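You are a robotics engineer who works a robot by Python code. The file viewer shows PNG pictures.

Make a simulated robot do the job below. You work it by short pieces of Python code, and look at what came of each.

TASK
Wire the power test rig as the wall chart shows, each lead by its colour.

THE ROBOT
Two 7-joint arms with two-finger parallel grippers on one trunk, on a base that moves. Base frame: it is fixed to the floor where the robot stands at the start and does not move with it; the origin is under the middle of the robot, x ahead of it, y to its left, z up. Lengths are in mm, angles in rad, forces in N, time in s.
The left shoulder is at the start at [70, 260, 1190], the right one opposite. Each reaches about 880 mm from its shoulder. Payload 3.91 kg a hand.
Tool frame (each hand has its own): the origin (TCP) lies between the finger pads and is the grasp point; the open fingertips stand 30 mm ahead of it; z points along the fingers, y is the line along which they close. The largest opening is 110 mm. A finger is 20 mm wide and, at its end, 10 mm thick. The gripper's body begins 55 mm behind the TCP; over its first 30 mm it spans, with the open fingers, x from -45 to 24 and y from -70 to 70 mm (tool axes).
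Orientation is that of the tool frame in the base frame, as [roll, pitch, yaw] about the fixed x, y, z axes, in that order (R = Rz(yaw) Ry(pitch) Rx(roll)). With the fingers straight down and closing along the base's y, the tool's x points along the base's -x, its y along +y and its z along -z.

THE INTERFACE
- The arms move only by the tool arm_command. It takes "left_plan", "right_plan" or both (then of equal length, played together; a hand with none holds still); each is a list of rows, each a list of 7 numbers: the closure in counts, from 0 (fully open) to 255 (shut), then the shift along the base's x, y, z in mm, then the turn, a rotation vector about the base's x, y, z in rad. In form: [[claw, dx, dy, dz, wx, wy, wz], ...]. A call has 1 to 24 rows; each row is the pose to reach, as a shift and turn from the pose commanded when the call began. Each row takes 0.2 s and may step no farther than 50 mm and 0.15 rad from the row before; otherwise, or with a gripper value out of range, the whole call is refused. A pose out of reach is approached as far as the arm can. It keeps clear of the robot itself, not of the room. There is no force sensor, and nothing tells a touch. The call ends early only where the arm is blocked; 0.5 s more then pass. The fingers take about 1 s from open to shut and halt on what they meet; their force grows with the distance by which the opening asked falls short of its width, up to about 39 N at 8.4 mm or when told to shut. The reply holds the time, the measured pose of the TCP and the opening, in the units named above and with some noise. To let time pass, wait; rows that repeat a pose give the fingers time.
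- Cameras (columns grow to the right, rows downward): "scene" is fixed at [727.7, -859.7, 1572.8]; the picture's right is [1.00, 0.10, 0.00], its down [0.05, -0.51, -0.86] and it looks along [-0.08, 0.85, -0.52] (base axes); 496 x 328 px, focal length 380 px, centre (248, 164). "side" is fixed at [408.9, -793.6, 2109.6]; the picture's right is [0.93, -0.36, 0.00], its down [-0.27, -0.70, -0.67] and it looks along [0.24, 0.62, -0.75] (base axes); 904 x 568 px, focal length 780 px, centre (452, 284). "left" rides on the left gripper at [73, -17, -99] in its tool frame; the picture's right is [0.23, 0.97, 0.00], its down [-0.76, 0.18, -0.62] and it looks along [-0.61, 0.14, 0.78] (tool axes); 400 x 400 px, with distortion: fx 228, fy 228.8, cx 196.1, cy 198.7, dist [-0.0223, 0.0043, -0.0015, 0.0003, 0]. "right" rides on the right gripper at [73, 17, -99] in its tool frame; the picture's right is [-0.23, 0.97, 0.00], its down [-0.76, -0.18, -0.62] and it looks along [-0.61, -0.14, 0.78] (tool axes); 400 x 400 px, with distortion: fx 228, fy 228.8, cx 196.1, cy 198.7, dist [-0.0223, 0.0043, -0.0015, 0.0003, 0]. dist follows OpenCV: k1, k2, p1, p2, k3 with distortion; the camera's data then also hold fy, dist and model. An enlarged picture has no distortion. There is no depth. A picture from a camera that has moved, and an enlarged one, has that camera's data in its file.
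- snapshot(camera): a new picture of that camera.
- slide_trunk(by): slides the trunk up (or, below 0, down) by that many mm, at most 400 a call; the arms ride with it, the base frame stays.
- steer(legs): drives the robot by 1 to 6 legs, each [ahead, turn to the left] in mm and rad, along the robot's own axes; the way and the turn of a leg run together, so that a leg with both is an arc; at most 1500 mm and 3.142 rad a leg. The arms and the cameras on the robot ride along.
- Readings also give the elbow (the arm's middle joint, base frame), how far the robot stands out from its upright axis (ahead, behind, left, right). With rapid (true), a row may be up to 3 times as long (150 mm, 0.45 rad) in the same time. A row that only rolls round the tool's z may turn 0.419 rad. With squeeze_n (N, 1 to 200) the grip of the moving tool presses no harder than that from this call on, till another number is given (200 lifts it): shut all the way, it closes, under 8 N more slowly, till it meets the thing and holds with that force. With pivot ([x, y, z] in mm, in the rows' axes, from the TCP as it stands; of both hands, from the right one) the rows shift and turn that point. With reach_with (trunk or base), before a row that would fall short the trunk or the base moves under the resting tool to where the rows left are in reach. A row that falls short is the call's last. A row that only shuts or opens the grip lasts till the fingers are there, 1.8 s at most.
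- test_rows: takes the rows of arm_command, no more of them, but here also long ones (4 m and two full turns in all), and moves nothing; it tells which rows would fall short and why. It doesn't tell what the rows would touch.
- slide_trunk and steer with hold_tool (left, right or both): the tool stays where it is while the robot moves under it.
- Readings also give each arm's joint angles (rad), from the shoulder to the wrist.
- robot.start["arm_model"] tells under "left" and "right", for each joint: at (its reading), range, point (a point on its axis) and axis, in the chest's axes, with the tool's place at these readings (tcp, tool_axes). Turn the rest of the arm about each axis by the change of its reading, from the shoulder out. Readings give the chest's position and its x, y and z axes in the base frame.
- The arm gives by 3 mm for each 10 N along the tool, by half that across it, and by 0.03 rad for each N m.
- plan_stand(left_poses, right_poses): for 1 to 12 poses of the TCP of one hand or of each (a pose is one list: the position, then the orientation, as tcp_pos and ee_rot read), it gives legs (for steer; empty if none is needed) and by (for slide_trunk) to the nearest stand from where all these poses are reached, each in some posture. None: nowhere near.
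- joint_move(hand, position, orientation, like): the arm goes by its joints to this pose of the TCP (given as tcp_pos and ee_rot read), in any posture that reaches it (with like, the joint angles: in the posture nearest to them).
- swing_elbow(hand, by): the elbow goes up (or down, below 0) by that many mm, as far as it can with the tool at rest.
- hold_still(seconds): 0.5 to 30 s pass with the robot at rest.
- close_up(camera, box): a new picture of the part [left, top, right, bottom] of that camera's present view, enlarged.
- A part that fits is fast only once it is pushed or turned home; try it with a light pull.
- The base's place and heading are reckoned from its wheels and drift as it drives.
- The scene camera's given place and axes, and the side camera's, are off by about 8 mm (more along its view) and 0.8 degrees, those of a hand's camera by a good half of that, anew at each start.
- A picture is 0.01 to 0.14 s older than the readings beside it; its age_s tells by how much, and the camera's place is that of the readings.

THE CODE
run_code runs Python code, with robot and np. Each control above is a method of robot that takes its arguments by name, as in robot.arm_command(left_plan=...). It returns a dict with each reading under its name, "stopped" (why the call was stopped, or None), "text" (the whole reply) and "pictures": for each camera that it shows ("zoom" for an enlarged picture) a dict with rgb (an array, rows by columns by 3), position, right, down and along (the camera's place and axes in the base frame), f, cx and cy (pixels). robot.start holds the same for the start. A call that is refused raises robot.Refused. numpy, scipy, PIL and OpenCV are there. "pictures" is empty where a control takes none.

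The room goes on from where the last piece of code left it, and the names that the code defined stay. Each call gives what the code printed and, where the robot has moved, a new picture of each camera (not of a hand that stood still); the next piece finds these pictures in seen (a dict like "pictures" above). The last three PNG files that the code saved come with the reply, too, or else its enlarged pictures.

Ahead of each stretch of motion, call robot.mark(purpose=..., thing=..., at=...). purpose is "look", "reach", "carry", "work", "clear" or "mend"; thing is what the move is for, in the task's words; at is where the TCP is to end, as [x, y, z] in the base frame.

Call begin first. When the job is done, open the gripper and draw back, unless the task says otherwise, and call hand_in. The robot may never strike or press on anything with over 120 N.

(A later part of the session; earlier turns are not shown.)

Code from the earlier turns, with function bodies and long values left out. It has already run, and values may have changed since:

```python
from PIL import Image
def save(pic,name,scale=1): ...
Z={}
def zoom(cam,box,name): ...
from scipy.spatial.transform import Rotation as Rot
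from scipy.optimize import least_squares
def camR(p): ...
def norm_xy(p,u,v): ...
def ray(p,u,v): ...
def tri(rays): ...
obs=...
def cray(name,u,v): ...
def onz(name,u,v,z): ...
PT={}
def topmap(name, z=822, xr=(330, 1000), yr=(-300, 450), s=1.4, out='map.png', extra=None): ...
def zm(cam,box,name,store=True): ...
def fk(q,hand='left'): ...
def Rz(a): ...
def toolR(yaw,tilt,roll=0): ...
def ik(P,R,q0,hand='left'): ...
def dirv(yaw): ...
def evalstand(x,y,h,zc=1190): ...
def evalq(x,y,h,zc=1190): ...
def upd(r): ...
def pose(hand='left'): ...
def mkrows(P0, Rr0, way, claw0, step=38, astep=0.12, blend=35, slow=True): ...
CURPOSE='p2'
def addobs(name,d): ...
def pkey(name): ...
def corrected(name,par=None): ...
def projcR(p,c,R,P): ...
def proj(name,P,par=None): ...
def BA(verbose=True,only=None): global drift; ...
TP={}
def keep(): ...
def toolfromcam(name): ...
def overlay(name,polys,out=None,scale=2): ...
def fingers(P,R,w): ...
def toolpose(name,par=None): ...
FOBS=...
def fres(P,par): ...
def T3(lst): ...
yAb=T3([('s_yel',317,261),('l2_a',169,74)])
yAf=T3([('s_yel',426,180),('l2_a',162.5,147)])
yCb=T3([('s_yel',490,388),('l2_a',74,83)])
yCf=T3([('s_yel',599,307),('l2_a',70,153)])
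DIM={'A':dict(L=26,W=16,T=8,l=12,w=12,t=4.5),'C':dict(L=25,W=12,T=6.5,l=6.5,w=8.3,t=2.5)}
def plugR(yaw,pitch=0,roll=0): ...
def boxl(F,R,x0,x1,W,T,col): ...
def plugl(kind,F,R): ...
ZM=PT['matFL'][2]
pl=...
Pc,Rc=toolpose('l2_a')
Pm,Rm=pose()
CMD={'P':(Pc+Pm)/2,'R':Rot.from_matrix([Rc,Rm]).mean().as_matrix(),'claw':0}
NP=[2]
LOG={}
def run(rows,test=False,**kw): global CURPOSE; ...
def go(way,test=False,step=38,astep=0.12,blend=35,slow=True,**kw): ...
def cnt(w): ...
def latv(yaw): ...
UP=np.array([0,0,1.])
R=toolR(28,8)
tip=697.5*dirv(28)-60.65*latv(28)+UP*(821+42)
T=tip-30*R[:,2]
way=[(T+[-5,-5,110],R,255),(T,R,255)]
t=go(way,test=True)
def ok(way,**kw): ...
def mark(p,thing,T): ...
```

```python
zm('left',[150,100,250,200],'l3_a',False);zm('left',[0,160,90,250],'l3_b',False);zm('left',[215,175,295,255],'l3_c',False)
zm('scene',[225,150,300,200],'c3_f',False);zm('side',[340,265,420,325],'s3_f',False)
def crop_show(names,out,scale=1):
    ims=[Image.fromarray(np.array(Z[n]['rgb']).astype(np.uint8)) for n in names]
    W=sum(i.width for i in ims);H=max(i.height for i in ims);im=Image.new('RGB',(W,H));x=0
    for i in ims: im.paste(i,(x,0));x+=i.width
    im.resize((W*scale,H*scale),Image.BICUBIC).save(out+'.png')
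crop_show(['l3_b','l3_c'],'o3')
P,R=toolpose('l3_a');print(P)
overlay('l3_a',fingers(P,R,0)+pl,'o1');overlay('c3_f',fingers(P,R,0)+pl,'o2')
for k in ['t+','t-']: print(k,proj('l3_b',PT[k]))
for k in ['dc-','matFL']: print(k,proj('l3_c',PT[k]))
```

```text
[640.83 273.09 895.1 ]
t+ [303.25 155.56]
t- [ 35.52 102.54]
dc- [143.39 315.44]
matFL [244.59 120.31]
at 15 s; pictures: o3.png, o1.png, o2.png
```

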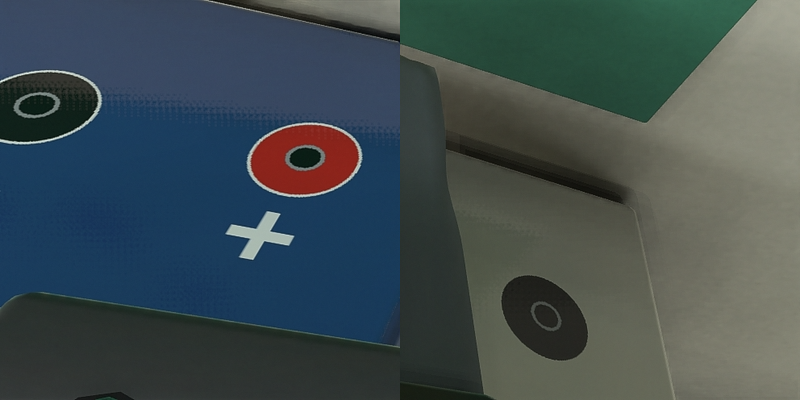

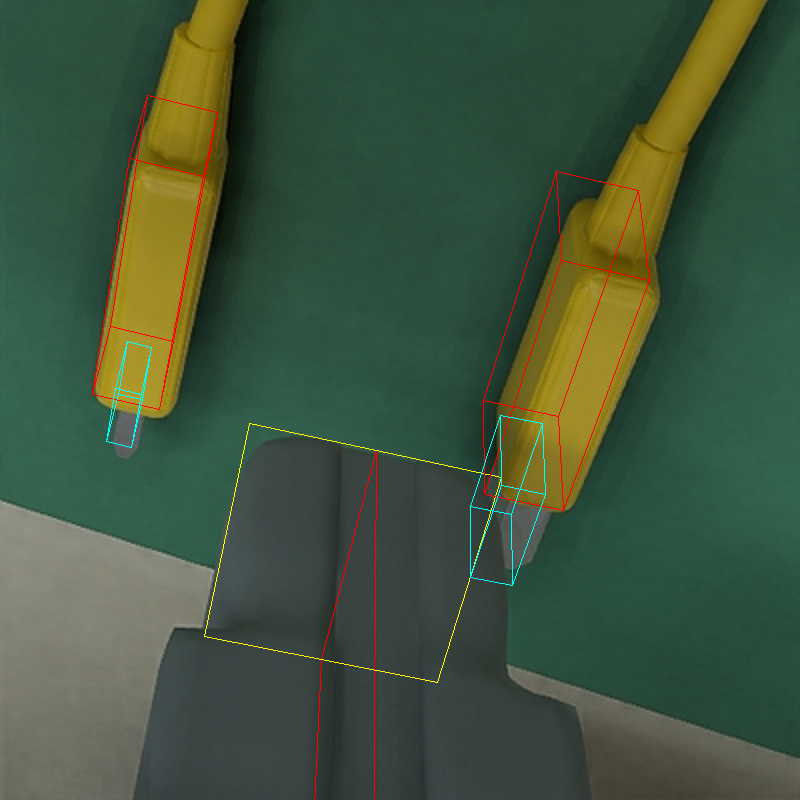

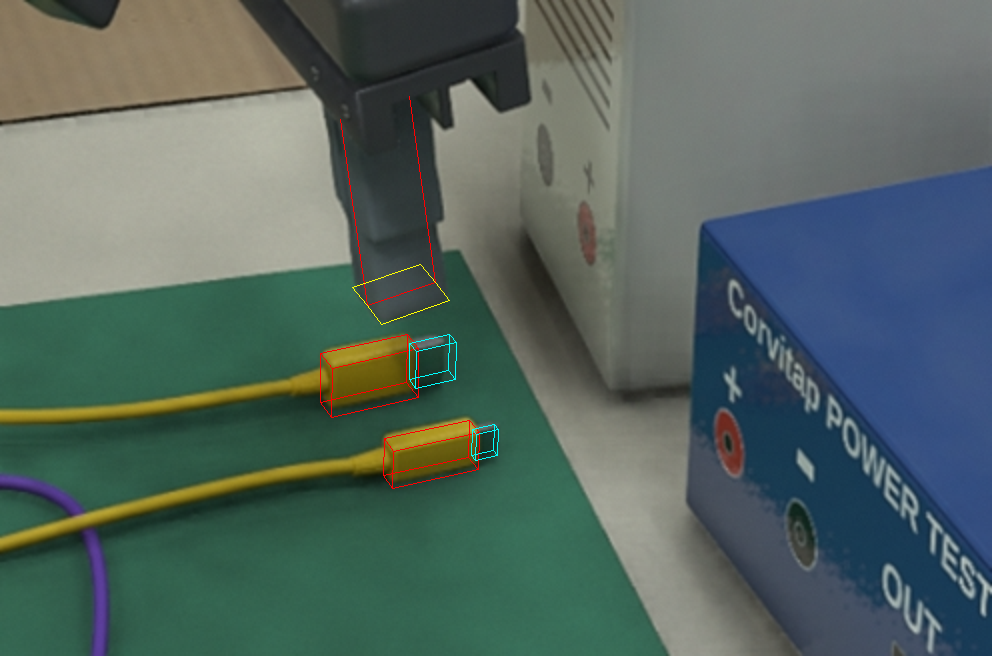

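```python
addobs('l3_b',{'t+':(305,158),'t-':(37,104.5)});addobs('l3_c',{'dc-':(146,316),'matFL':(248,123.5)})
FOBS.append(('l3_a','l3_a',(9.7,0,30),(189.5,227),2))
s=BA(only=['tin','c5','matFL','dc+','t+'])
P,R=toolpose('l3_a');print(P,CMD['P'],'tip',P+30*R[:,2])
yAb=T3([('s_yel',317,261),('l2_a',169,74),('l3_a',308,141)]);yAf=T3([('s_yel',426,180),('l2_a',162.5,147),('l3_a',272,253)])
yCb=T3([('s_yel',490,388),('l2_a',74,83),('l3_a',88,87)]);yCf=T3([('s_yel',599,307),('l2_a',70,153),('l3_a',68,206)])
for b,f in[(yAb,yAf),(yCb,yCf)]:
    d=f[0]-b[0];c=(f[0]+b[0])/2;print(b,f,np.linalg.norm(d),np.degrees(np.arctan2(d[1],d[0])),c@dirv(28),c@latv(28))
tp=P+30*R[:,2];print(tp@dirv(28),tp@latv(28))
```

```text
side [ 3.14  1.16 10.19] [ 0.02  0.2  -0.13] sd [3.71 4.03 4.29] [0.15 0.14 0.16]
scene [ 0.29 -2.1  -3.25] [0.32 0.56 0.07] sd [2.74 2.29 3.7 ] [0.1  0.12 0.14]
left [ 2.43 -3.16  1.24] [ 0.08 -0.27 -0.26] sd [0.39 0.36 0.49] [0.12 0.13 0.11]
right [-0.27  0.64  0.93] [-0.05 -0.04  0.03] sd [2.44 2.15 4.01] [0.22 0.22 0.24]
drift [-8.27  2.91] 0.6636232782035345 cost 18.34665211368034 94
('left', 'p0') [-0.89  1.25  0.26] [0.49 0.31 0.21]
('left', 'p1') [ 0.66 -1.19  0.24] [-0.74 -0.45 -0.25]
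('left', 'p2') [-0.1   0.13 -0.36] [-0.1   0.07 -0.05]
('left', 'p3') [ 0.11 -0.13 -0.15] [-0.09 -0.03  0.04]
('right', 'p0') [ 0.08 -0.06  0.03] [-0.02 -0.04 -0.04]
dc+ [692.15 322.99 859.25] [0.93 0.96 1.18] [[-0.2, 0.1], [0.1, 1.0], [0.2, 0.3], [0.1, -0.4], [-0.2, 0.2]]
t+ [734.22 222.11 859.62] [0.94 0.9  1.14] [[0.3, -0.0], [0.4, 0.3], [0.0, 0.1], [-0.1, 0.2], [0.7, -0.3], [0.1, -0.2]]
tin [801.18  83.46 859.59] [1.11 1.04 1.16] [[0.1, -0.1], [-0.2, -0.1]]
c5 [826.83  11.11 858.76] [1.22 1.11 1.33] [[0.4, 0.2], [-0.2, -0.8], [0.4, -0.3]]
matFL [653.71 373.04 820.85] [0.97 1.07 1.31] [[-0.1, -0.7], [-0.5, -0.6], [0.3, -0.2], [-0.1, 0.1], [-0.4, 0.2], [-0.3, -0.5]]
[640.95 272.95 894.95] [640.64 271.95 892.71] tip [644.63 274.84 865.23]
(array([623.65, 285.53, 837.58]), array([0.37, 0.54, 0.35])) (array([646.04, 298.32, 835.91]), array([0.24, 0.7 , 0.76])) 25.840355045109874 29.7359032059925 697.5826736279341 -40.29037930375036
(array([643.45, 251.89, 833.66]), array([0.37, 0.4 , 0.43])) (array([665.72, 263.42, 833.19]), array([0.27, 0.28, 0.28])) 25.080818189835565 27.370106273708974 698.9277119140161 -79.81827546767961
698.2076571531361 -59.96686891079231
at 15 s; pictures: none, as the robot has not moved
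```

```python
dz=821+8.5-864.7
rows=[[255,0,0,dz*0.5,0,0,0],[255,0,0,dz*0.85,0,0,0],[cnt(6),0,0,dz,0,0,0]]
for w,h in[(12,0),(16,.8),(20,1.6),(24,2.2),(28,2.5),(32,2.4),(36,2.1),(40,2.0)]: rows.append([cnt(w),0,0,dz+h,0,0,0])
mark('work','yellow lead plugs (lay them flat)',CMD['P']+[0,0,dz+2])
r=run(rows)
zm('left',[110,100,290,280],'l4_a',False);zm('scene',[225,160,285,200],'c4_f',False);zm('side',[340,275,410,325],'s4_f',False)
overlay('l4_a',[]);overlay('c4_f',[]);overlay('s4_f',[],scale=1)
```

```text
p4 rows 11 stopped None t 17.3 cmd [640.64 271.95 859.51] err [-0.04 -0.65  0.39] [-1.81  4.28 -4.04] w 40.0 q [1.309, 0.85, -2.08, 1.592, -0.787, -0.298, 2.539] chest [256.6, -226.7, 1363.4]
at 18 s; pictures: scene, left, side, l4_a.png, c4_f.png, s4_f.png
```

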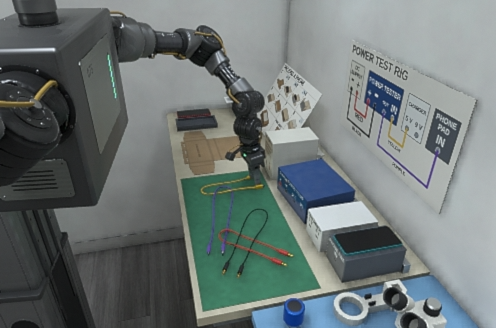

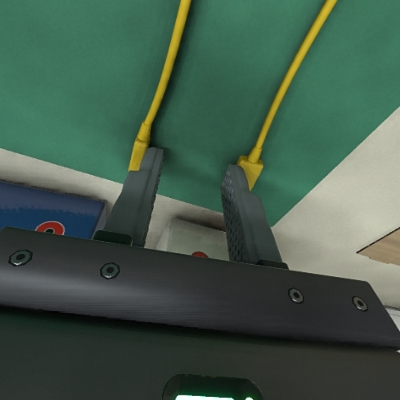

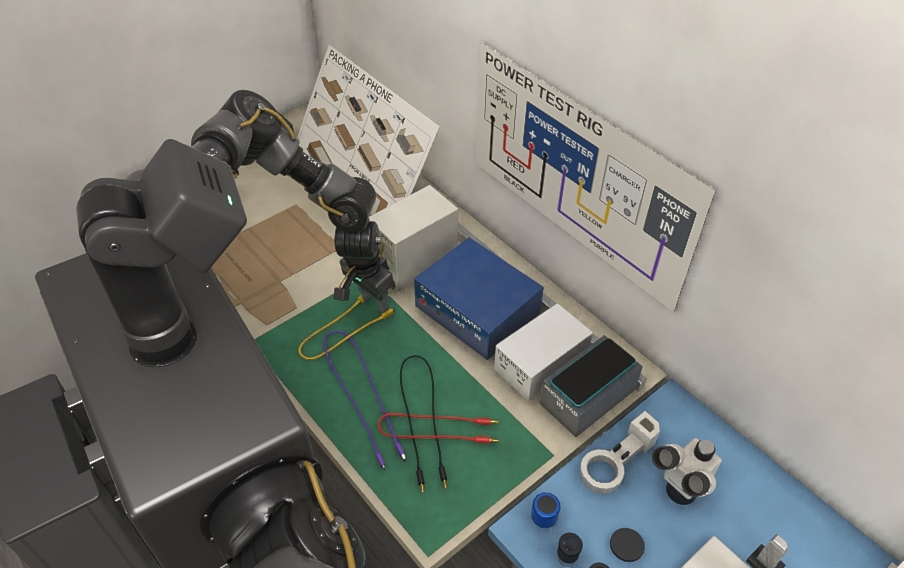

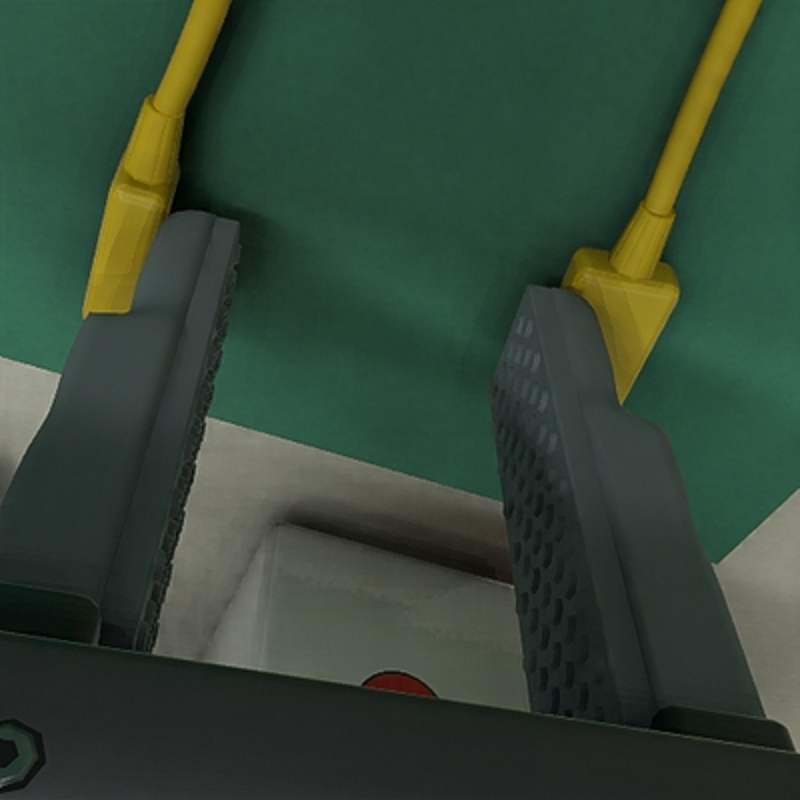

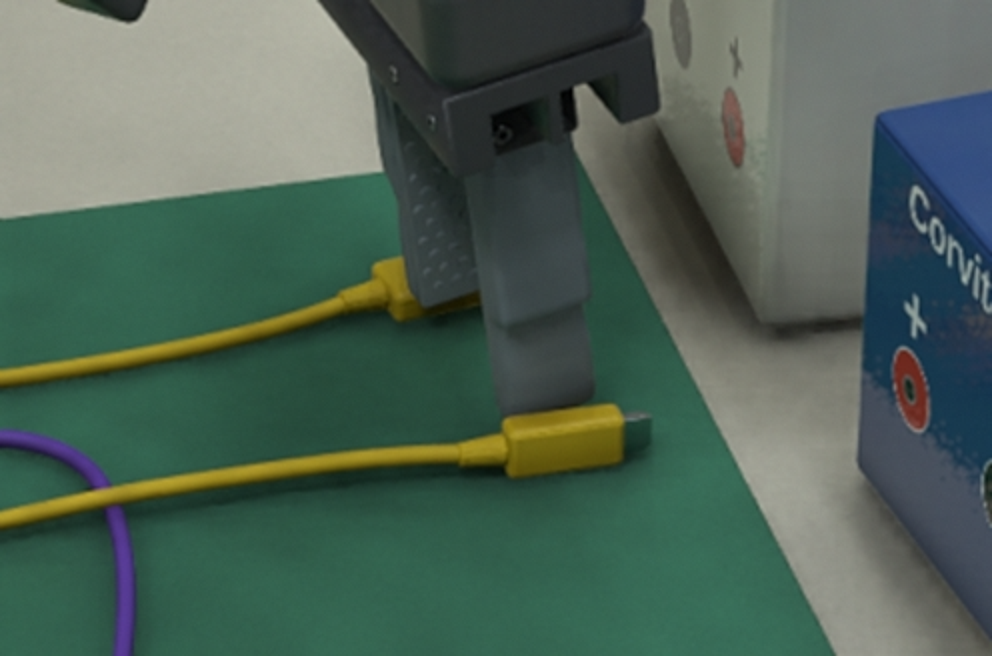

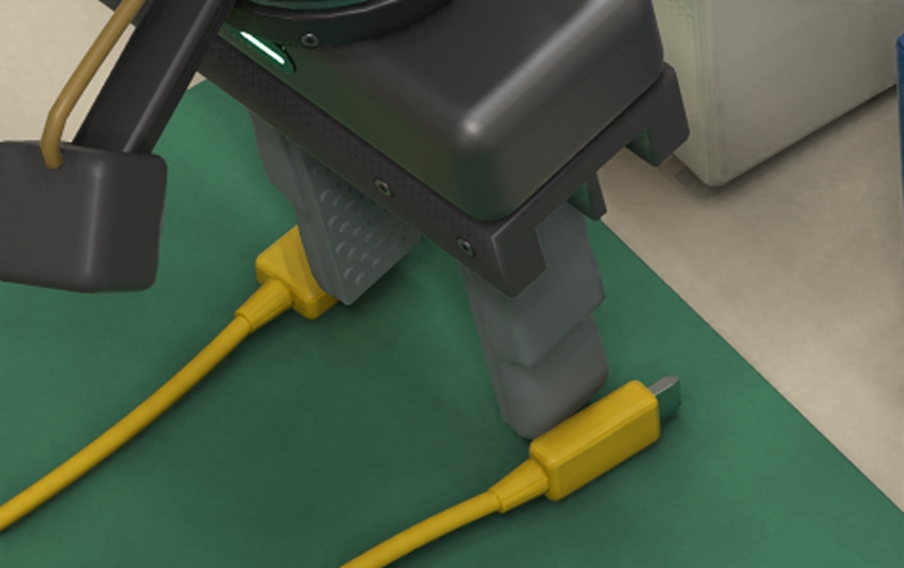

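```python
zm('left',[115,115,175,185],'l4_c',False);zm('left',[220,135,280,200],'l4_A',False)
P,R=toolpose('l4_a');print(P,P+30*R[:,2],P+R@[10,0,30])
# yC: top face back-mid / front-mid
yCb=T3([('s4_f',538,452),('l4_a',70,96),('c4_f',253,210)]);print(yCb)
yCf=T3([('s4_f',649,386),('c4_f',309.5,204)]);print(yCf)
d=yCf[0]-yCb[0];yw=np.degrees(np.arctan2(d[1],d[0]));print(yw)
F=yCf[0].copy();F[2]=827
DIM['C'].update(T=7,l=7.5);DIM['A'].update(l=11)
# yA flat: top face rear corners
a=T3([('s4_f',257,259),('l4_a',339,146),('c4_f',186,132.5)]);b=T3([('s4_f',314,304),('l4_a',288,135),('c4_f',197,148)]);print(a,b)
d=a[0]-b[0];print(np.degrees(np.arctan2(d[1],d[0]))-90,np.degrees(np.arcsin(d[2]/np.linalg.norm(d))),np.linalg.norm(d))
FA=(a[0]+b[0])/2+26*dirv(33);FA[2]=825
pl=plugl('C',F,plugR(yw,0,90))+plugl('A',FA,plugR(33))
overlay('l4_c',pl+fingers(P,R,40),'o1');overlay('l4_A',pl+fingers(P,R,40),'o2');overlay('s4_f',pl+fingers(P,R,40),'o3',1)
```

```text
[639.89 271.18 859.74] [643.43 273.09 830.01] [634.67 268.48 828.66]
(array([648.45, 237.73, 833.91]), array([0.84, 2.05, 1.27]))
(array([672.91, 245.21, 835.07]), array([0.2, 0.2]))
17.00541754980221
(array([613.47, 305.52, 828.25]), array([1.07, 1.47, 0.41])) (array([619.99, 290.12, 830.16]), array([0.99, 1.33, 0.57]))
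22.91935953317099 -6.509180430444029 16.837604478345085
at 18 s; pictures: o1.png, o2.png, o3.png
```

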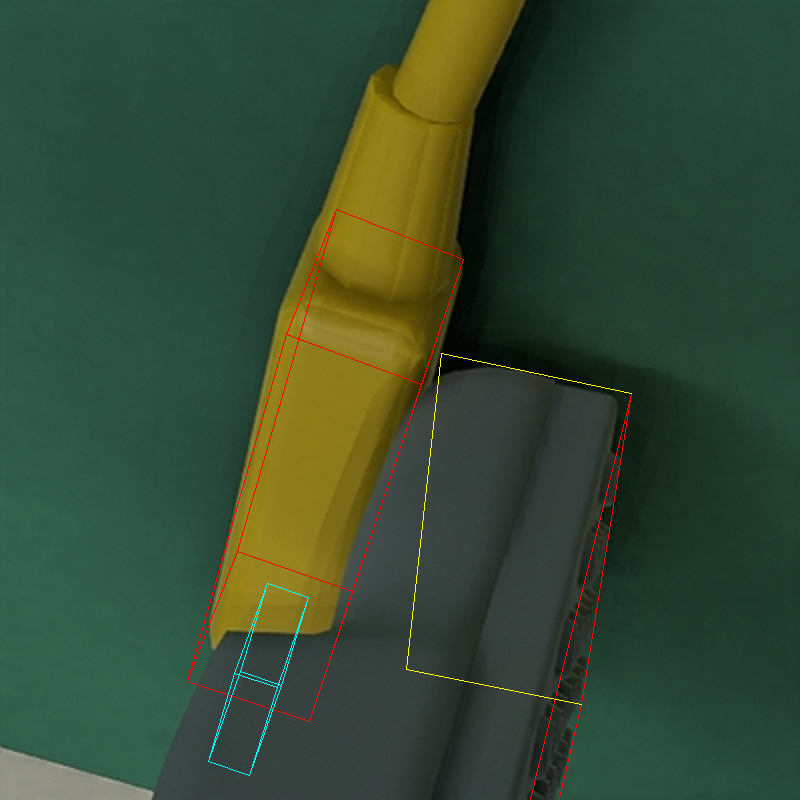

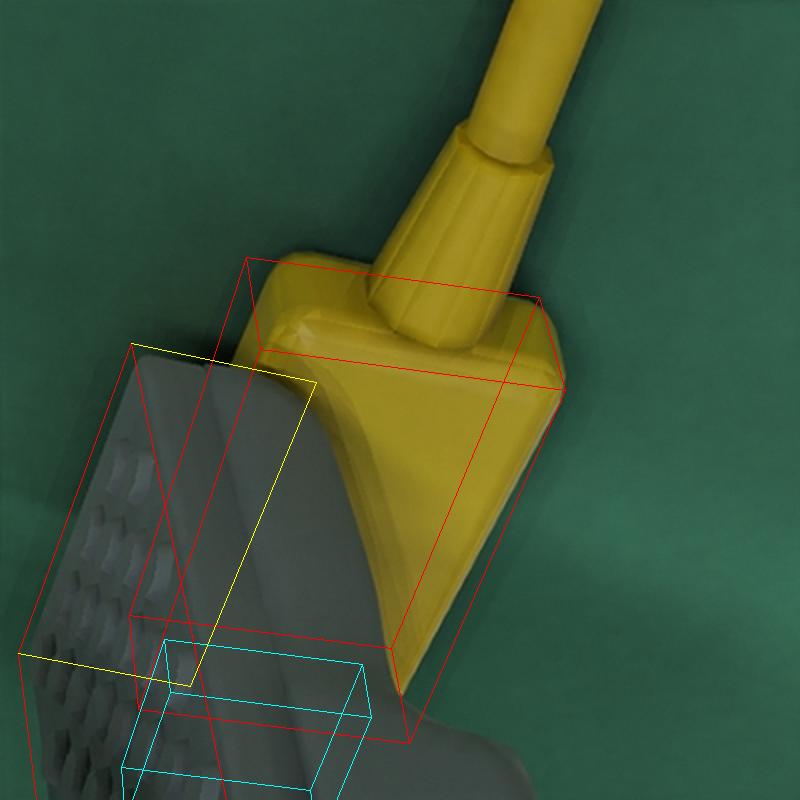

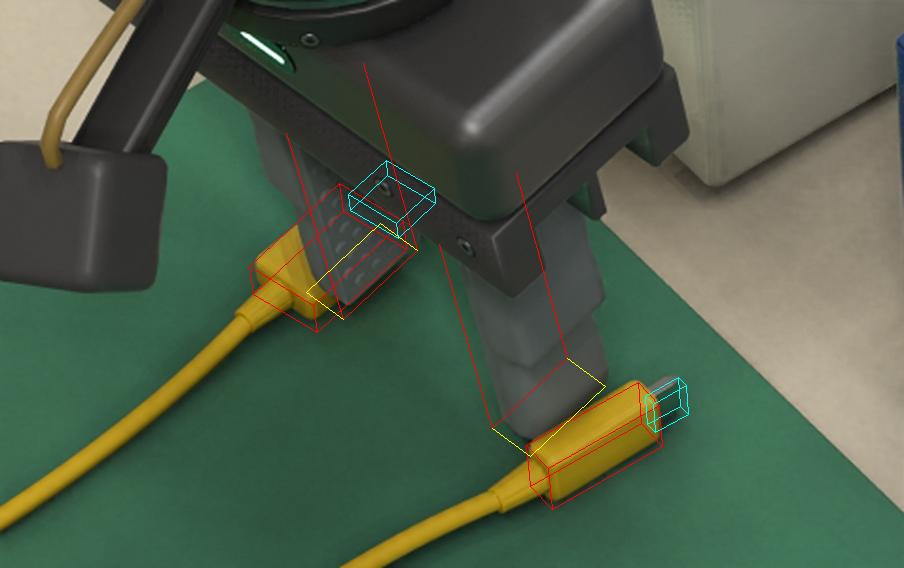

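```python
HN={}  # pose -> a hand picture name
def cmdres(P,par):
    r=[];d=[]
    for p_,n in HN.items():
        if pkey(n) not in par[2]: continue
        T,R=toolpose(n,par);r+=list((T-TP[p_][0])/1.3)
        if p_ in LOG and p_ not in LOADED: d.append(T-LOG[p_][0])
    if len(d)>1: d=np.array(d);r+=list(((d-d.mean(0))/0.8).ravel())
    return r
LOADED=set()
HN.update(p2='l2_a',p3='l3_a',p4='l4_a')
EXTRA=[fres,cmdres]
obs['dcBR']=[('l4_a',139,261),('s4_f',712,186),('l2_a',93,273)]
FOBS+= [('s4_f','l4_a',(9.7,20.4,30),(347,306),2),('c4_f','l4_a',(9.7,20.4,30),(212.5,153),1.2),('l4_a','l4_a',(9.7,20.4,30),(264.5,142.5),1.2),('l4_a','l4_a',(9.7,-20.4,30),(119,110.5),1.2)]
del obs['dcBR']
obs['tipdc+top']=[('l4_a',197,336),('l_dc',111.5,178.5),('c4_f',366,43.5),('s_dc',421,326)]
s=BA(only=['tin','matFL','dc+','tipdc+top']);print(np.array(fres(None,None))[-8:])
P,R=toolpose('l4_a');print(P,P+30*R[:,2],P+R@[10,0,30])
```

```text
side [ 7.76 -0.83  9.78] [-0.09  0.07  0.1 ] sd [3.66 3.95 3.7 ] [0.14 0.13 0.15]
scene [-0.29 -1.93 -4.35] [0.29 0.61 0.24] sd [2.69 2.24 3.03] [0.1  0.11 0.13]
left [ 2.7  -2.76  0.24] [ 0.08 -0.31 -0.16] sd [0.35 0.32 0.45] [0.11 0.12 0.1 ]
right [-0.53  0.28  1.32] [-0.03 -0.07  0.01] sd [2.42 2.15 3.96] [0.22 0.22 0.24]
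drift [-9.5   2.57] 0.656173164178453 cost 188.5084062742851 122
('left', 'p0') [-1.09  1.34 -0.05] [0.48 0.39 0.17]
('left', 'p1') [ 0.72 -1.22  0.27] [-0.69 -0.49 -0.3 ]
('left', 'p2') [-0.19 -0.84 -0.77] [-0.2   0.79 -0.81]
('left', 'p3') [-0.52 -0.7  -1.83] [-0.57  0.3   0.27]
('left', 'p4') [0.67 0.57 2.27] [ 0.58 -1.17  0.54]
('right', 'p0') [ 0.04 -0.09 -0.02] [-0.04 -0.01 -0.04]
dc+ [691.67 322.77 857.67] [0.61 0.69 0.78] [[-0.4, 0.1], [0.2, 1.1], [0.1, 0.4], [0.2, -0.4], [-0.3, 0.3]]
tin [800.25  82.2  858.34] [0.81 0.81 0.78] [[0.1, -0.1], [-0.1, -0.1]]
matFL [653.12 373.17 819.16] [0.64 0.78 0.88] [[-0.3, -0.7], [-0.6, -0.6], [0.1, 0.1], [-0.0, 0.1], [-0.4, 0.2], [-0.3, -0.6]]
tipdc+top [692.15 324.82 861.06] [0.74 0.84 0.97] [[7.4, 25.5], [5.1, -6.2], [2.1, 11.2], [3.8, 13.2]]
[ 0.31 -3.45 -0.56 -3.38 -1.98 -1.76  1.54 -0.01]
[640.63 271.83 862.12] [644.21 273.77 832.39] [635.45 269.15 831.04]
at 18 s; pictures: none, as the robot has not moved
```

```python
del obs['tipdc+top'];del PT['tipdc+top']
obs['tipdc+bot']=[('l4_a',197,336),('l_dc',111.5,151.5),('c4_f',368,83.5),('s_dc',432,381)]
s=BA(only=['tin','matFL','dc+','tipdc+bot']);print(np.array(fres(None,None))[-8:])
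P,R=toolpose('l4_a');print(P,CMD['P'],P+30*R[:,2],P+R@[10,0,30])
yCb=T3([('s4_f',538,452),('l4_c',175,165),('c4_f',253,210)]);print(yCb)
yCf=T3([('s4_f',649,386),('c4_f',309.5,204)]);print(yCf)
d=yCf[0]-yCb[0];yw=np.degrees(np.arctan2(d[1],d[0]));print(yw)
F=yCb[0]+25*dirv(18);F[2]=yCb[0][2]-6
pl=plugl('C',F,plugR(18,0,90))
overlay('l4_c',pl+fingers(P,R,40),'o1');overlay('c4_f',pl+fingers(P,R,40),'o2');overlay('s4_f',pl+fingers(P,R,40),'o3',1)
```

```text
side [3.   0.77 8.17] [-0.01  0.21 -0.13] sd [3.67 3.96 3.7 ] [0.14 0.13 0.15]
scene [ 0.9  -2.45 -5.3 ] [0.28 0.52 0.11] sd [2.69 2.24 3.03] [0.1  0.11 0.13]
left [ 2.43 -3.08  1.43] [ 0.14 -0.25 -0.27] sd [0.35 0.32 0.44] [0.11 0.12 0.1 ]
right [-0.51  0.4   1.36] [-0.04 -0.06  0.02] sd [2.42 2.14 3.96] [0.22 0.22 0.24]
drift [-8.63  2.14] 0.6775937396850032 cost 24.606984701087498 122
('left', 'p0') [-0.94  1.25  0.17] [0.48 0.35 0.24]
('left', 'p1') [ 0.71 -1.16  0.32] [-0.75 -0.51 -0.28]
('left', 'p2') [-0.13 -0.55 -0.27] [-0.21  0.15  0.04]
('left', 'p3') [-0.53 -0.94 -0.61] [-0.1   0.07 -0.09]
('left', 'p4') [0.63 0.53 0.38] [ 0.05 -0.07  0.01]
('right', 'p0') [ 0.06 -0.09 -0.01] [-0.04 -0.02 -0.05]
dc+ [691.6  322.31 858.44] [0.61 0.69 0.78] [[-0.2, 0.1], [0.2, 1.0], [0.2, 0.3], [0.2, -0.4], [-0.2, 0.1]]
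tin [800.9   82.55 858.74] [0.81 0.81 0.78] [[0.1, -0.1], [-0.1, -0.1]]
matFL [653.07 372.37 820.02] [0.64 0.78 0.88] [[-0.1, -0.7], [-0.4, -0.6], [0.3, -0.2], [-0.1, 0.1], [-0.5, 0.1], [-0.2, -0.5]]
tipdc+bot [692.39 321.41 848.57] [0.74 0.85 1.  ] [[0.7, -1.2], [-0.9, 0.5], [-0.3, -0.0], [0.2, -0.9]]
[-0.01  0.05 -0.72  0.19 -1.07 -0.8   1.54  0.51]
[640.52 271.71 860.13] [640.64 271.95 859.51] [644.07 273.63 830.4 ] [635.3  269.01 829.05]
(array([648.42, 237.39, 833.57]), array([0.34, 0.28, 0.4 ]))
(array([672.3 , 244.35, 834.3 ]), array([0.24, 0.24]))
16.255318741444746
at 18 s; pictures: o1.png, o2.png, o3.png
```

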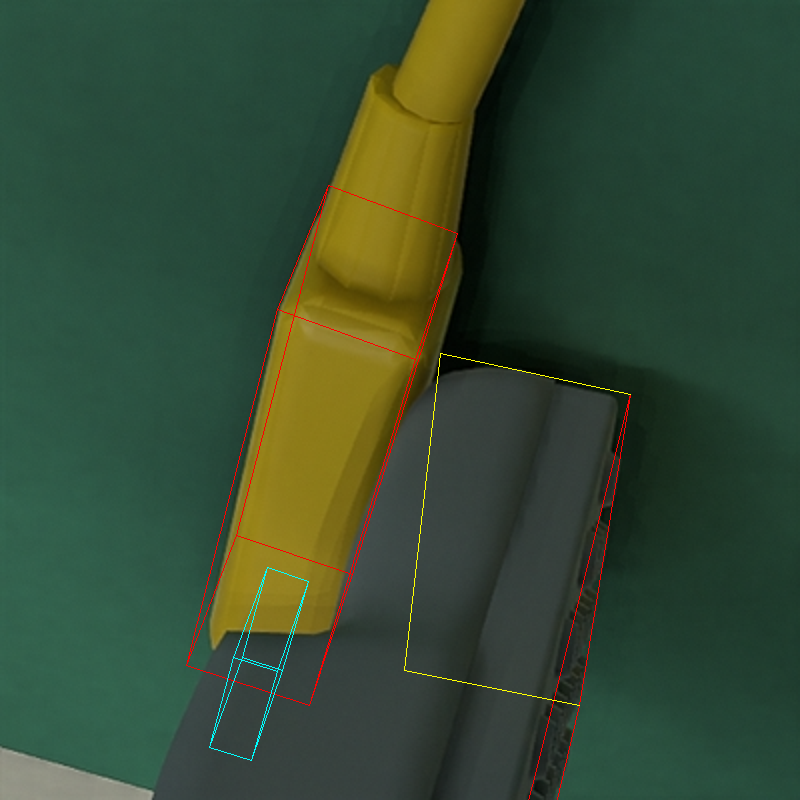

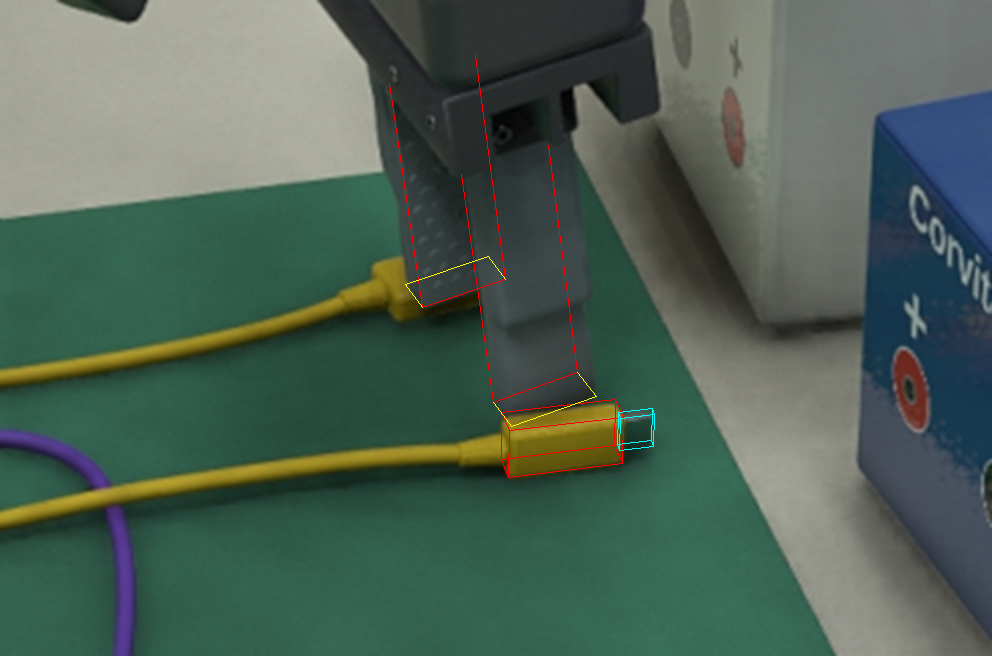

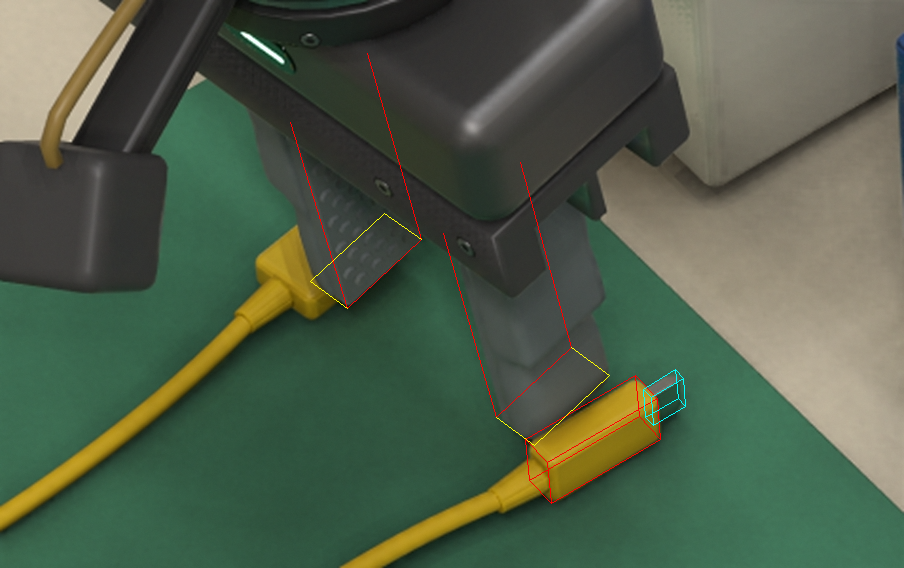

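```python
BIAS=np.array([-0.1,-0.2,0.7])
def tcp(tipc,R): return np.array(tipc,float)-30*R[:,2]-BIAS
def rowto(P,R,claw): return [float(claw)]+[float(x) for x in P-CMD['P']]+[float(x) for x in Rot.from_matrix(R@CMD['R'].T).as_rotvec()]
def tiprows(C,yaw,top,T,w,sgn,tilt=2):
    # sgn=-1: push to the right with the left pad.  C: body centre (x,y)
    R=toolR(yaw,tilt);out=[]
    for s_,h in[(-3,-2),(-2.5,-5.5),(0,-5.5),(2,-3.9),(4,-2.5),(7,-1.5),(10,-1.5),(14,-2.4)]:
        lat=-sgn*(T/2-s_-w/2)
        tipc=np.array([C[0],C[1],top+h])+lat*latv(yaw)-1*dirv(yaw);out.append((tcp(tipc,R),R,cnt(w)))
    return out
C=np.array([660.4,241.1,0]);tr=tiprows(C,17,833.6,7,28,-1)
pre=mkrows(CMD['P'],CMD['R'],[(CMD['P']+UP*13+2*latv(28),CMD['R'],cnt(36)),(tr[0][0]+UP*11,tr[0][1],cnt(28)),tr[0]],CMD['claw'],step=14,astep=.08,blend=6,slow=False)
Rg=toolR(17,15);hov=tcp(C+UP*(821+17)-13*latv(17)-1*dirv(17),Rg)
rows=pre+[rowto(*t) for t in tr[1:]]
rows+=[rowto((tr[-1][0]+hov)/2+UP*3,toolR(17,8.5),cnt(28)),rowto(hov,Rg,cnt(28))]
print(np.array(rows));run(rows,test=True)
mark('work','yellow lead small plug (lay it flat)',hov)
r=run(rows)
zm('left',[150,95,250,195],'l5_a',False);zm('scene',[225,160,285,200],'c5_f',False);zm('side',[340,275,410,325],'s5_f',False)
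overlay('l5_a',[]);overlay('c5_f',[]);overlay('s5_f',[],scale=1)
```

```text
[[173.     0.23  -0.47  12.17  -0.     0.    -0.01]
 [178.     6.21 -11.9   12.79  -0.01   0.03  -0.07]
 [183.    12.31 -23.55  12.61  -0.03   0.06  -0.12]
 [189.    18.3  -34.99  12.21  -0.04   0.09  -0.18]
 [190.    20.09 -38.42   1.37  -0.04   0.1   -0.19]
 [190.    20.24 -38.89  -2.13  -0.04   0.1   -0.19]
 [190.    20.97 -41.29  -2.13  -0.04   0.1   -0.19]
 [190.    21.55 -43.2   -0.53  -0.04   0.1   -0.19]
 [190.    22.14 -45.11   0.87  -0.04   0.1   -0.19]
 [190.    23.02 -47.98   1.87  -0.04   0.1   -0.19]
 [190.    23.89 -50.85   1.87  -0.04   0.1   -0.19]
 [190.    25.06 -54.67   0.97  -0.04   0.1   -0.19]
 [190.    20.17 -50.16   6.87   0.    -0.01  -0.19]
 [190.    15.28 -45.64   6.77   0.05  -0.11  -0.19]]
14 every row is in reach
p5 rows 14 stopped None t 21.0 cmd [655.92 226.31 866.28] err [ 0.08 -0.31  0.02] [4.59 0.15 3.08] w 28.1 q [1.309, 0.82, -2.087, 1.728, -0.717, -0.487, 2.442] chest [259.1, -227.1, 1360.0]
at 21 s; pictures: scene, left, side, l5_a.png, c5_f.png, s5_f.png
```

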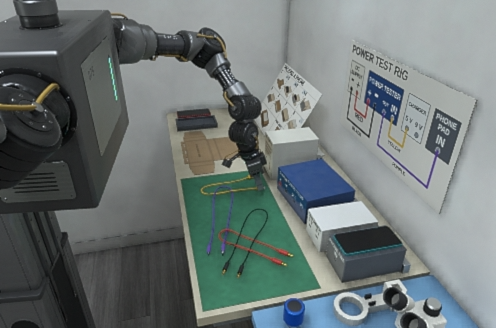

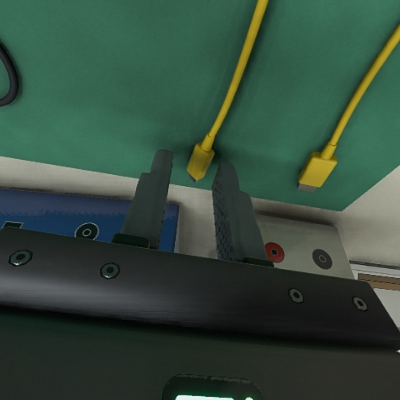

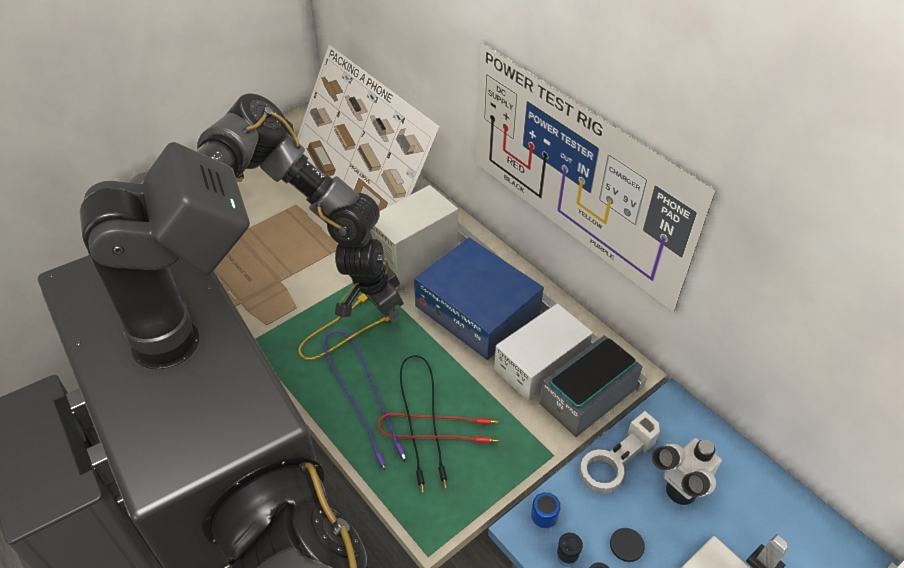

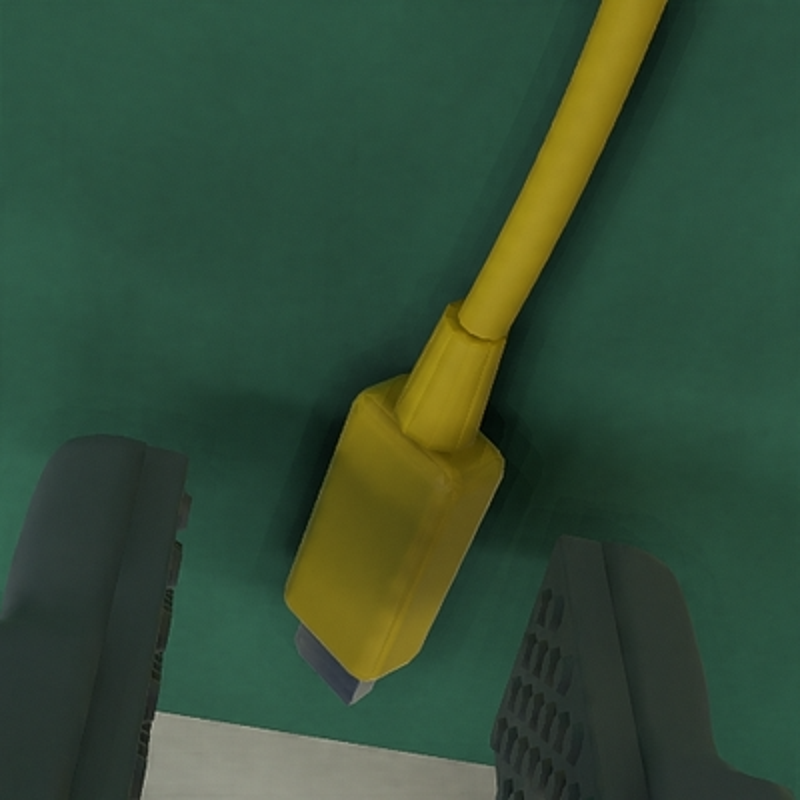

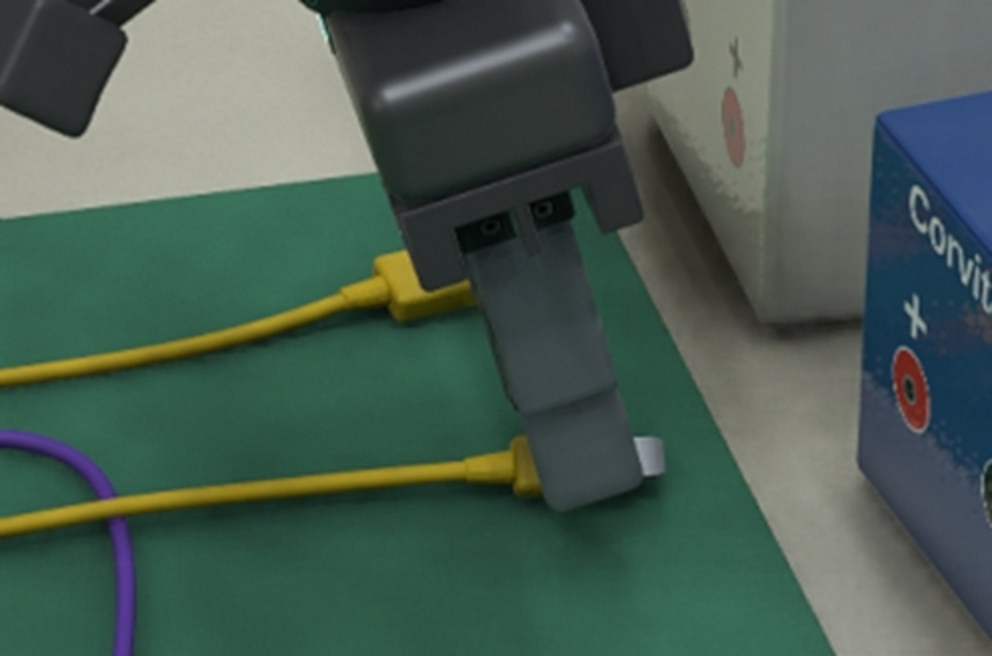

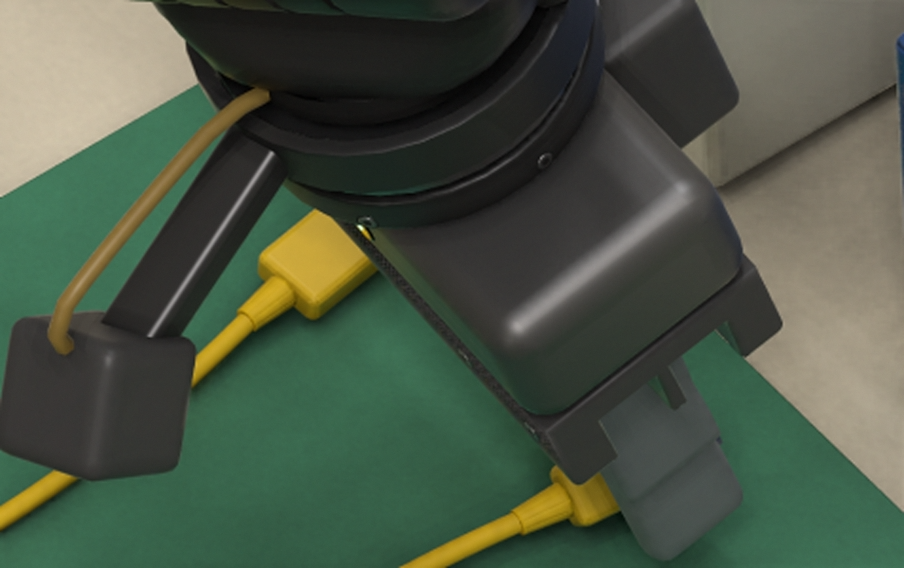

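```python
zm('left',[245,130,355,275],'l5_b',False);zm('left',[0,195,110,260],'l5_c',False)
HN['p5']='l5_a'
def fitplug(kind,pts,x0,prior=None,ins=0.45):
    # pts: (name,(sx,sy,sz),(u,v),sigma); sx 0=front,-1=rear of body; or a 3-vector in mm if given as list
    D=DIM[kind]
    def loc(s):
        if isinstance(s,list): return np.array(s,float)
        return np.array([(-D['L']+ins) if s[0]<0 else -ins,s[1]*(D['W']/2-ins),s[2]*(D['T']/2-ins)])
    def res(x):
        R=plugR(*x[3:]);r=[]
        for n,s_,uv,sg in pts: r+=list((proj(n,x[:3]+R@loc(s_))-uv)/sg)
        if prior: r+=list(prior(x))
        return np.array(r)
    s=least_squares(res,x0);print(kind,s.x,'sd',np.sqrt(np.diag(np.linalg.inv(s.jac.T@s.jac))),'res',s.fun.round(1));return s.x
h=lambda *a:np.array(a)/2.
x=fitplug('C',[('l5_a',(-1,-1,1),h(358,394),2),('l5_a',(-1,1,1),h(450,480),3),('l5_a',(0,-1,1),h(284,601),2),('l5_a',(0,1,1),h(365,684),2),('l5_a',(-1,1,-1),h(504,462),2),('l5_a',(0,1,-1),h(410,662),3),
 ('s5_f',[-35.,0,0],(520,523),3),('l5_a',[-35.,0,0],h(482,320),4)],[675,232,827,14,0,45])
P,R=toolpose('l5_a');pl=plugl('C',x[:3],plugR(*x[3:]))
overlay('l5_a',pl+fingers(P,R,28),'o1');overlay('l5_b',[],'o2');overlay('l5_c',[],'o3')
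for k in ['dc+','dc-','matFL']: print(k,proj('l5_b',PT[k])*2)
for k in ['t-','tout']: print(k,proj('l5_c',PT[k])*2)
```

```text
C [675.48 234.42 828.03  13.08   1.58  44.45] sd [0.63 0.36 0.71 0.73 1.04 2.09] res [ 0.4 -0.1  0.4  0.8 -0.2 -0.2 -0.3  0.3  0.2 -0.1  0.4 -0.2 -0.1  1.  -0.7  0.3]
dc+ [253.24 675.21]
dc- [521.19 712.96]
matFL [626.24 451.59]
t- [625.93 441.63]
tout [ 83.66 393.81]
at 21 s; pictures: o1.png, o2.png, o3.png
```

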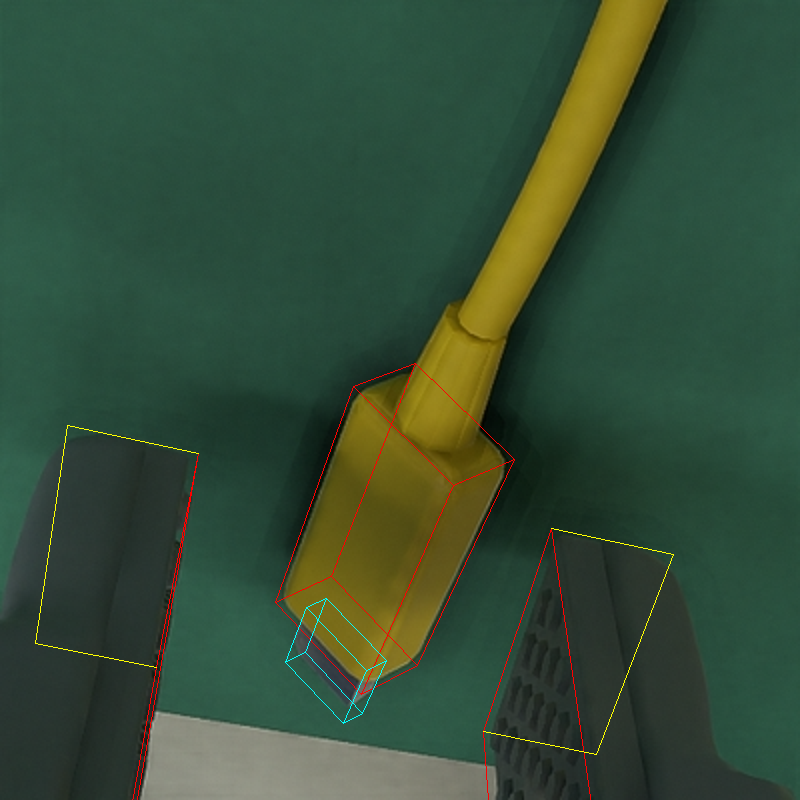

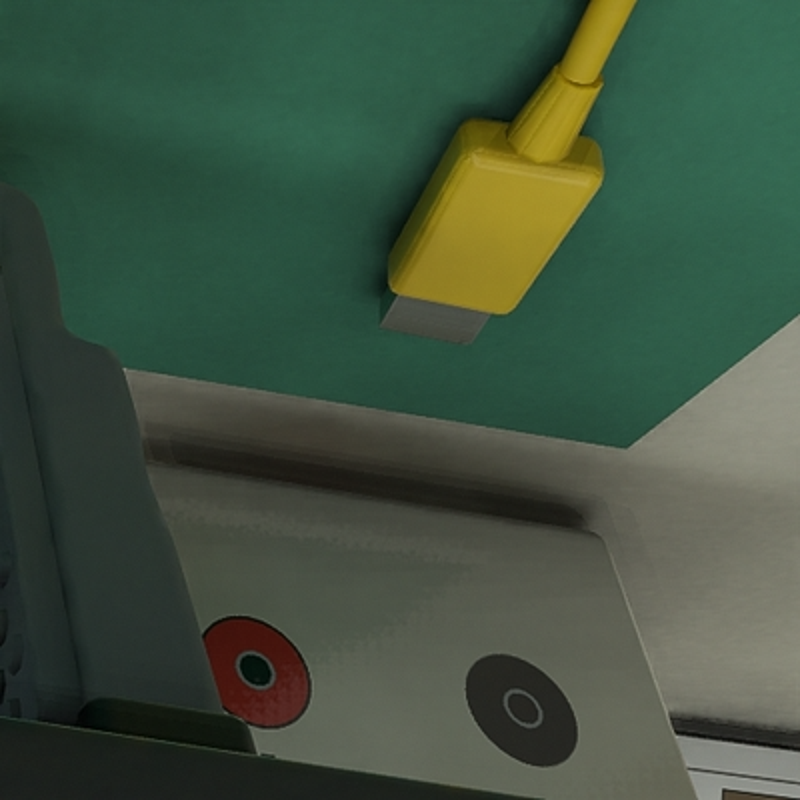

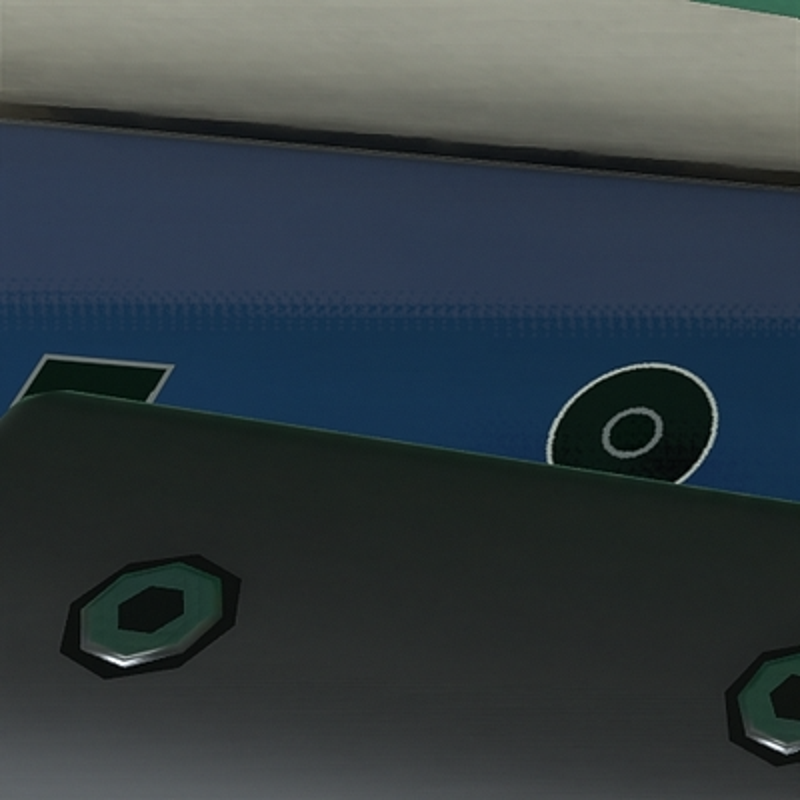

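```python
addobs('l5_b',{'dc+':h(255.5,669),'dc-':h(523,708),'matFL':h(628,448)});addobs('l5_c',{'t-':h(632,432.5)})
s=BA(only=['tin','matFL','dc+','t-'])
x=fitplug('C',[('l5_a',(-1,-1,1),h(358,394),2),('l5_a',(-1,1,1),h(450,480),3),('l5_a',(0,-1,1),h(284,601),2),('l5_a',(0,1,1),h(365,684),2),('l5_a',(-1,1,-1),h(504,462),2),('l5_a',(0,1,-1),h(410,662),3),
 ('s5_f',[-35.,0,0],(520,523),3),('l5_a',[-35.,0,0],h(482,320),4)],[675,232,827,14,0,45])
P,R=toolpose('l5_a');BIAS=P-CMD['P'];print('bias',BIAS)
xa=fitplug('A',[('l5_b',(-1,-1,1),h(464,155),2),('l5_b',(-1,1,1),h(603,177),2),('l5_b',(0,-1,1),h(388,292),2),('l5_b',(0,1,1),h(510,316),2),('l5_b',(-1,-1,-1),h(464,120),3),('l5_b',(-1,1,-1),h(597,140),3),
 ('s5_f',(-1,1,1),(259,259),3),('s5_f',(-1,-1,-1),(312,320),3)],[640,315,825,28,0,0])
```

```text
side [3.25 1.22 7.42] [-0.    0.21 -0.14] sd [3.64 3.94 3.57] [0.14 0.13 0.15]
scene [ 1.   -2.22 -6.09] [0.28 0.51 0.11] sd [2.67 2.21 2.91] [0.1  0.11 0.12]
left [ 2.46 -3.06  1.48] [ 0.15 -0.26 -0.28] sd [0.34 0.31 0.43] [0.1  0.12 0.1 ]
right [-0.63  0.38  1.65] [-0.04 -0.08  0.01] sd [2.42 2.14 3.95] [0.22 0.22 0.24]
drift [-8.73  2.28] 0.6724364885938893 cost 26.169403940372533 136
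('left', 'p1') [ 0.7  -1.12  0.28] [-0.73 -0.49 -0.27]
('left', 'p2') [-0.17 -0.45 -0.25] [-0.11  0.22  0.05]
('left', 'p3') [-0.63 -0.89 -0.81] [ 0.16  0.19 -0.25]
('left', 'p4') [0.58 0.53 0.17] [ 0.04 -0.04  0.02]
('left', 'p5') [ 0.21 -0.22  0.72] [-0.41 -0.25  0.09]
('right', 'p0') [ 0.06 -0.1  -0.02] [-0.05 -0.02 -0.05]
dc+ [691.55 322.4  858.17] [0.54 0.58 0.65] [[-0.2, 0.2], [0.2, 1.0], [0.3, 0.3], [0.2, -0.4], [-0.2, 0.1], [-0.0, 0.2]]
t- [753.15 181.85 858.43] [0.59 0.57 0.64] [[-0.3, -0.1], [0.3, -0.1], [-0.2, -0.2], [-0.2, -0.4], [-0.0, -0.0], [0.0, 0.2]]
tin [800.94  82.54 858.44] [0.74 0.72 0.67] [[0.1, -0.1], [-0.1, -0.1]]
matFL [652.99 372.42 819.85] [0.58 0.66 0.73] [[-0.1, -0.7], [-0.4, -0.7], [0.2, -0.1], [-0.1, 0.1], [-0.4, 0.1], [-0.2, -0.4], [-0.0, -0.3]]
C [675.47 234.06 829.03  13.22   1.67  44.57] sd [0.63 0.36 0.71 0.73 1.04 2.08] res [ 0.3 -0.4  0.3  0.6 -0.2 -0.1 -0.3  0.4  0.2 -0.3  0.4 -0.2  0.1  0.2 -0.8  0.1]
bias [ 0.24 -0.36  0.18]
A [638.75 310.23 825.94  30.72  -1.33  11.55] sd [0.65 1.19 1.09 1.14 1.57 2.25] res [-0.   0.1  0.3  0.3  0.1  0.5 -0.  -0.  -0.3 -1.   0.3 -0.7  0.  -1.3  0.7  1.3]
at 21 s; pictures: none, as the robot has not moved
```

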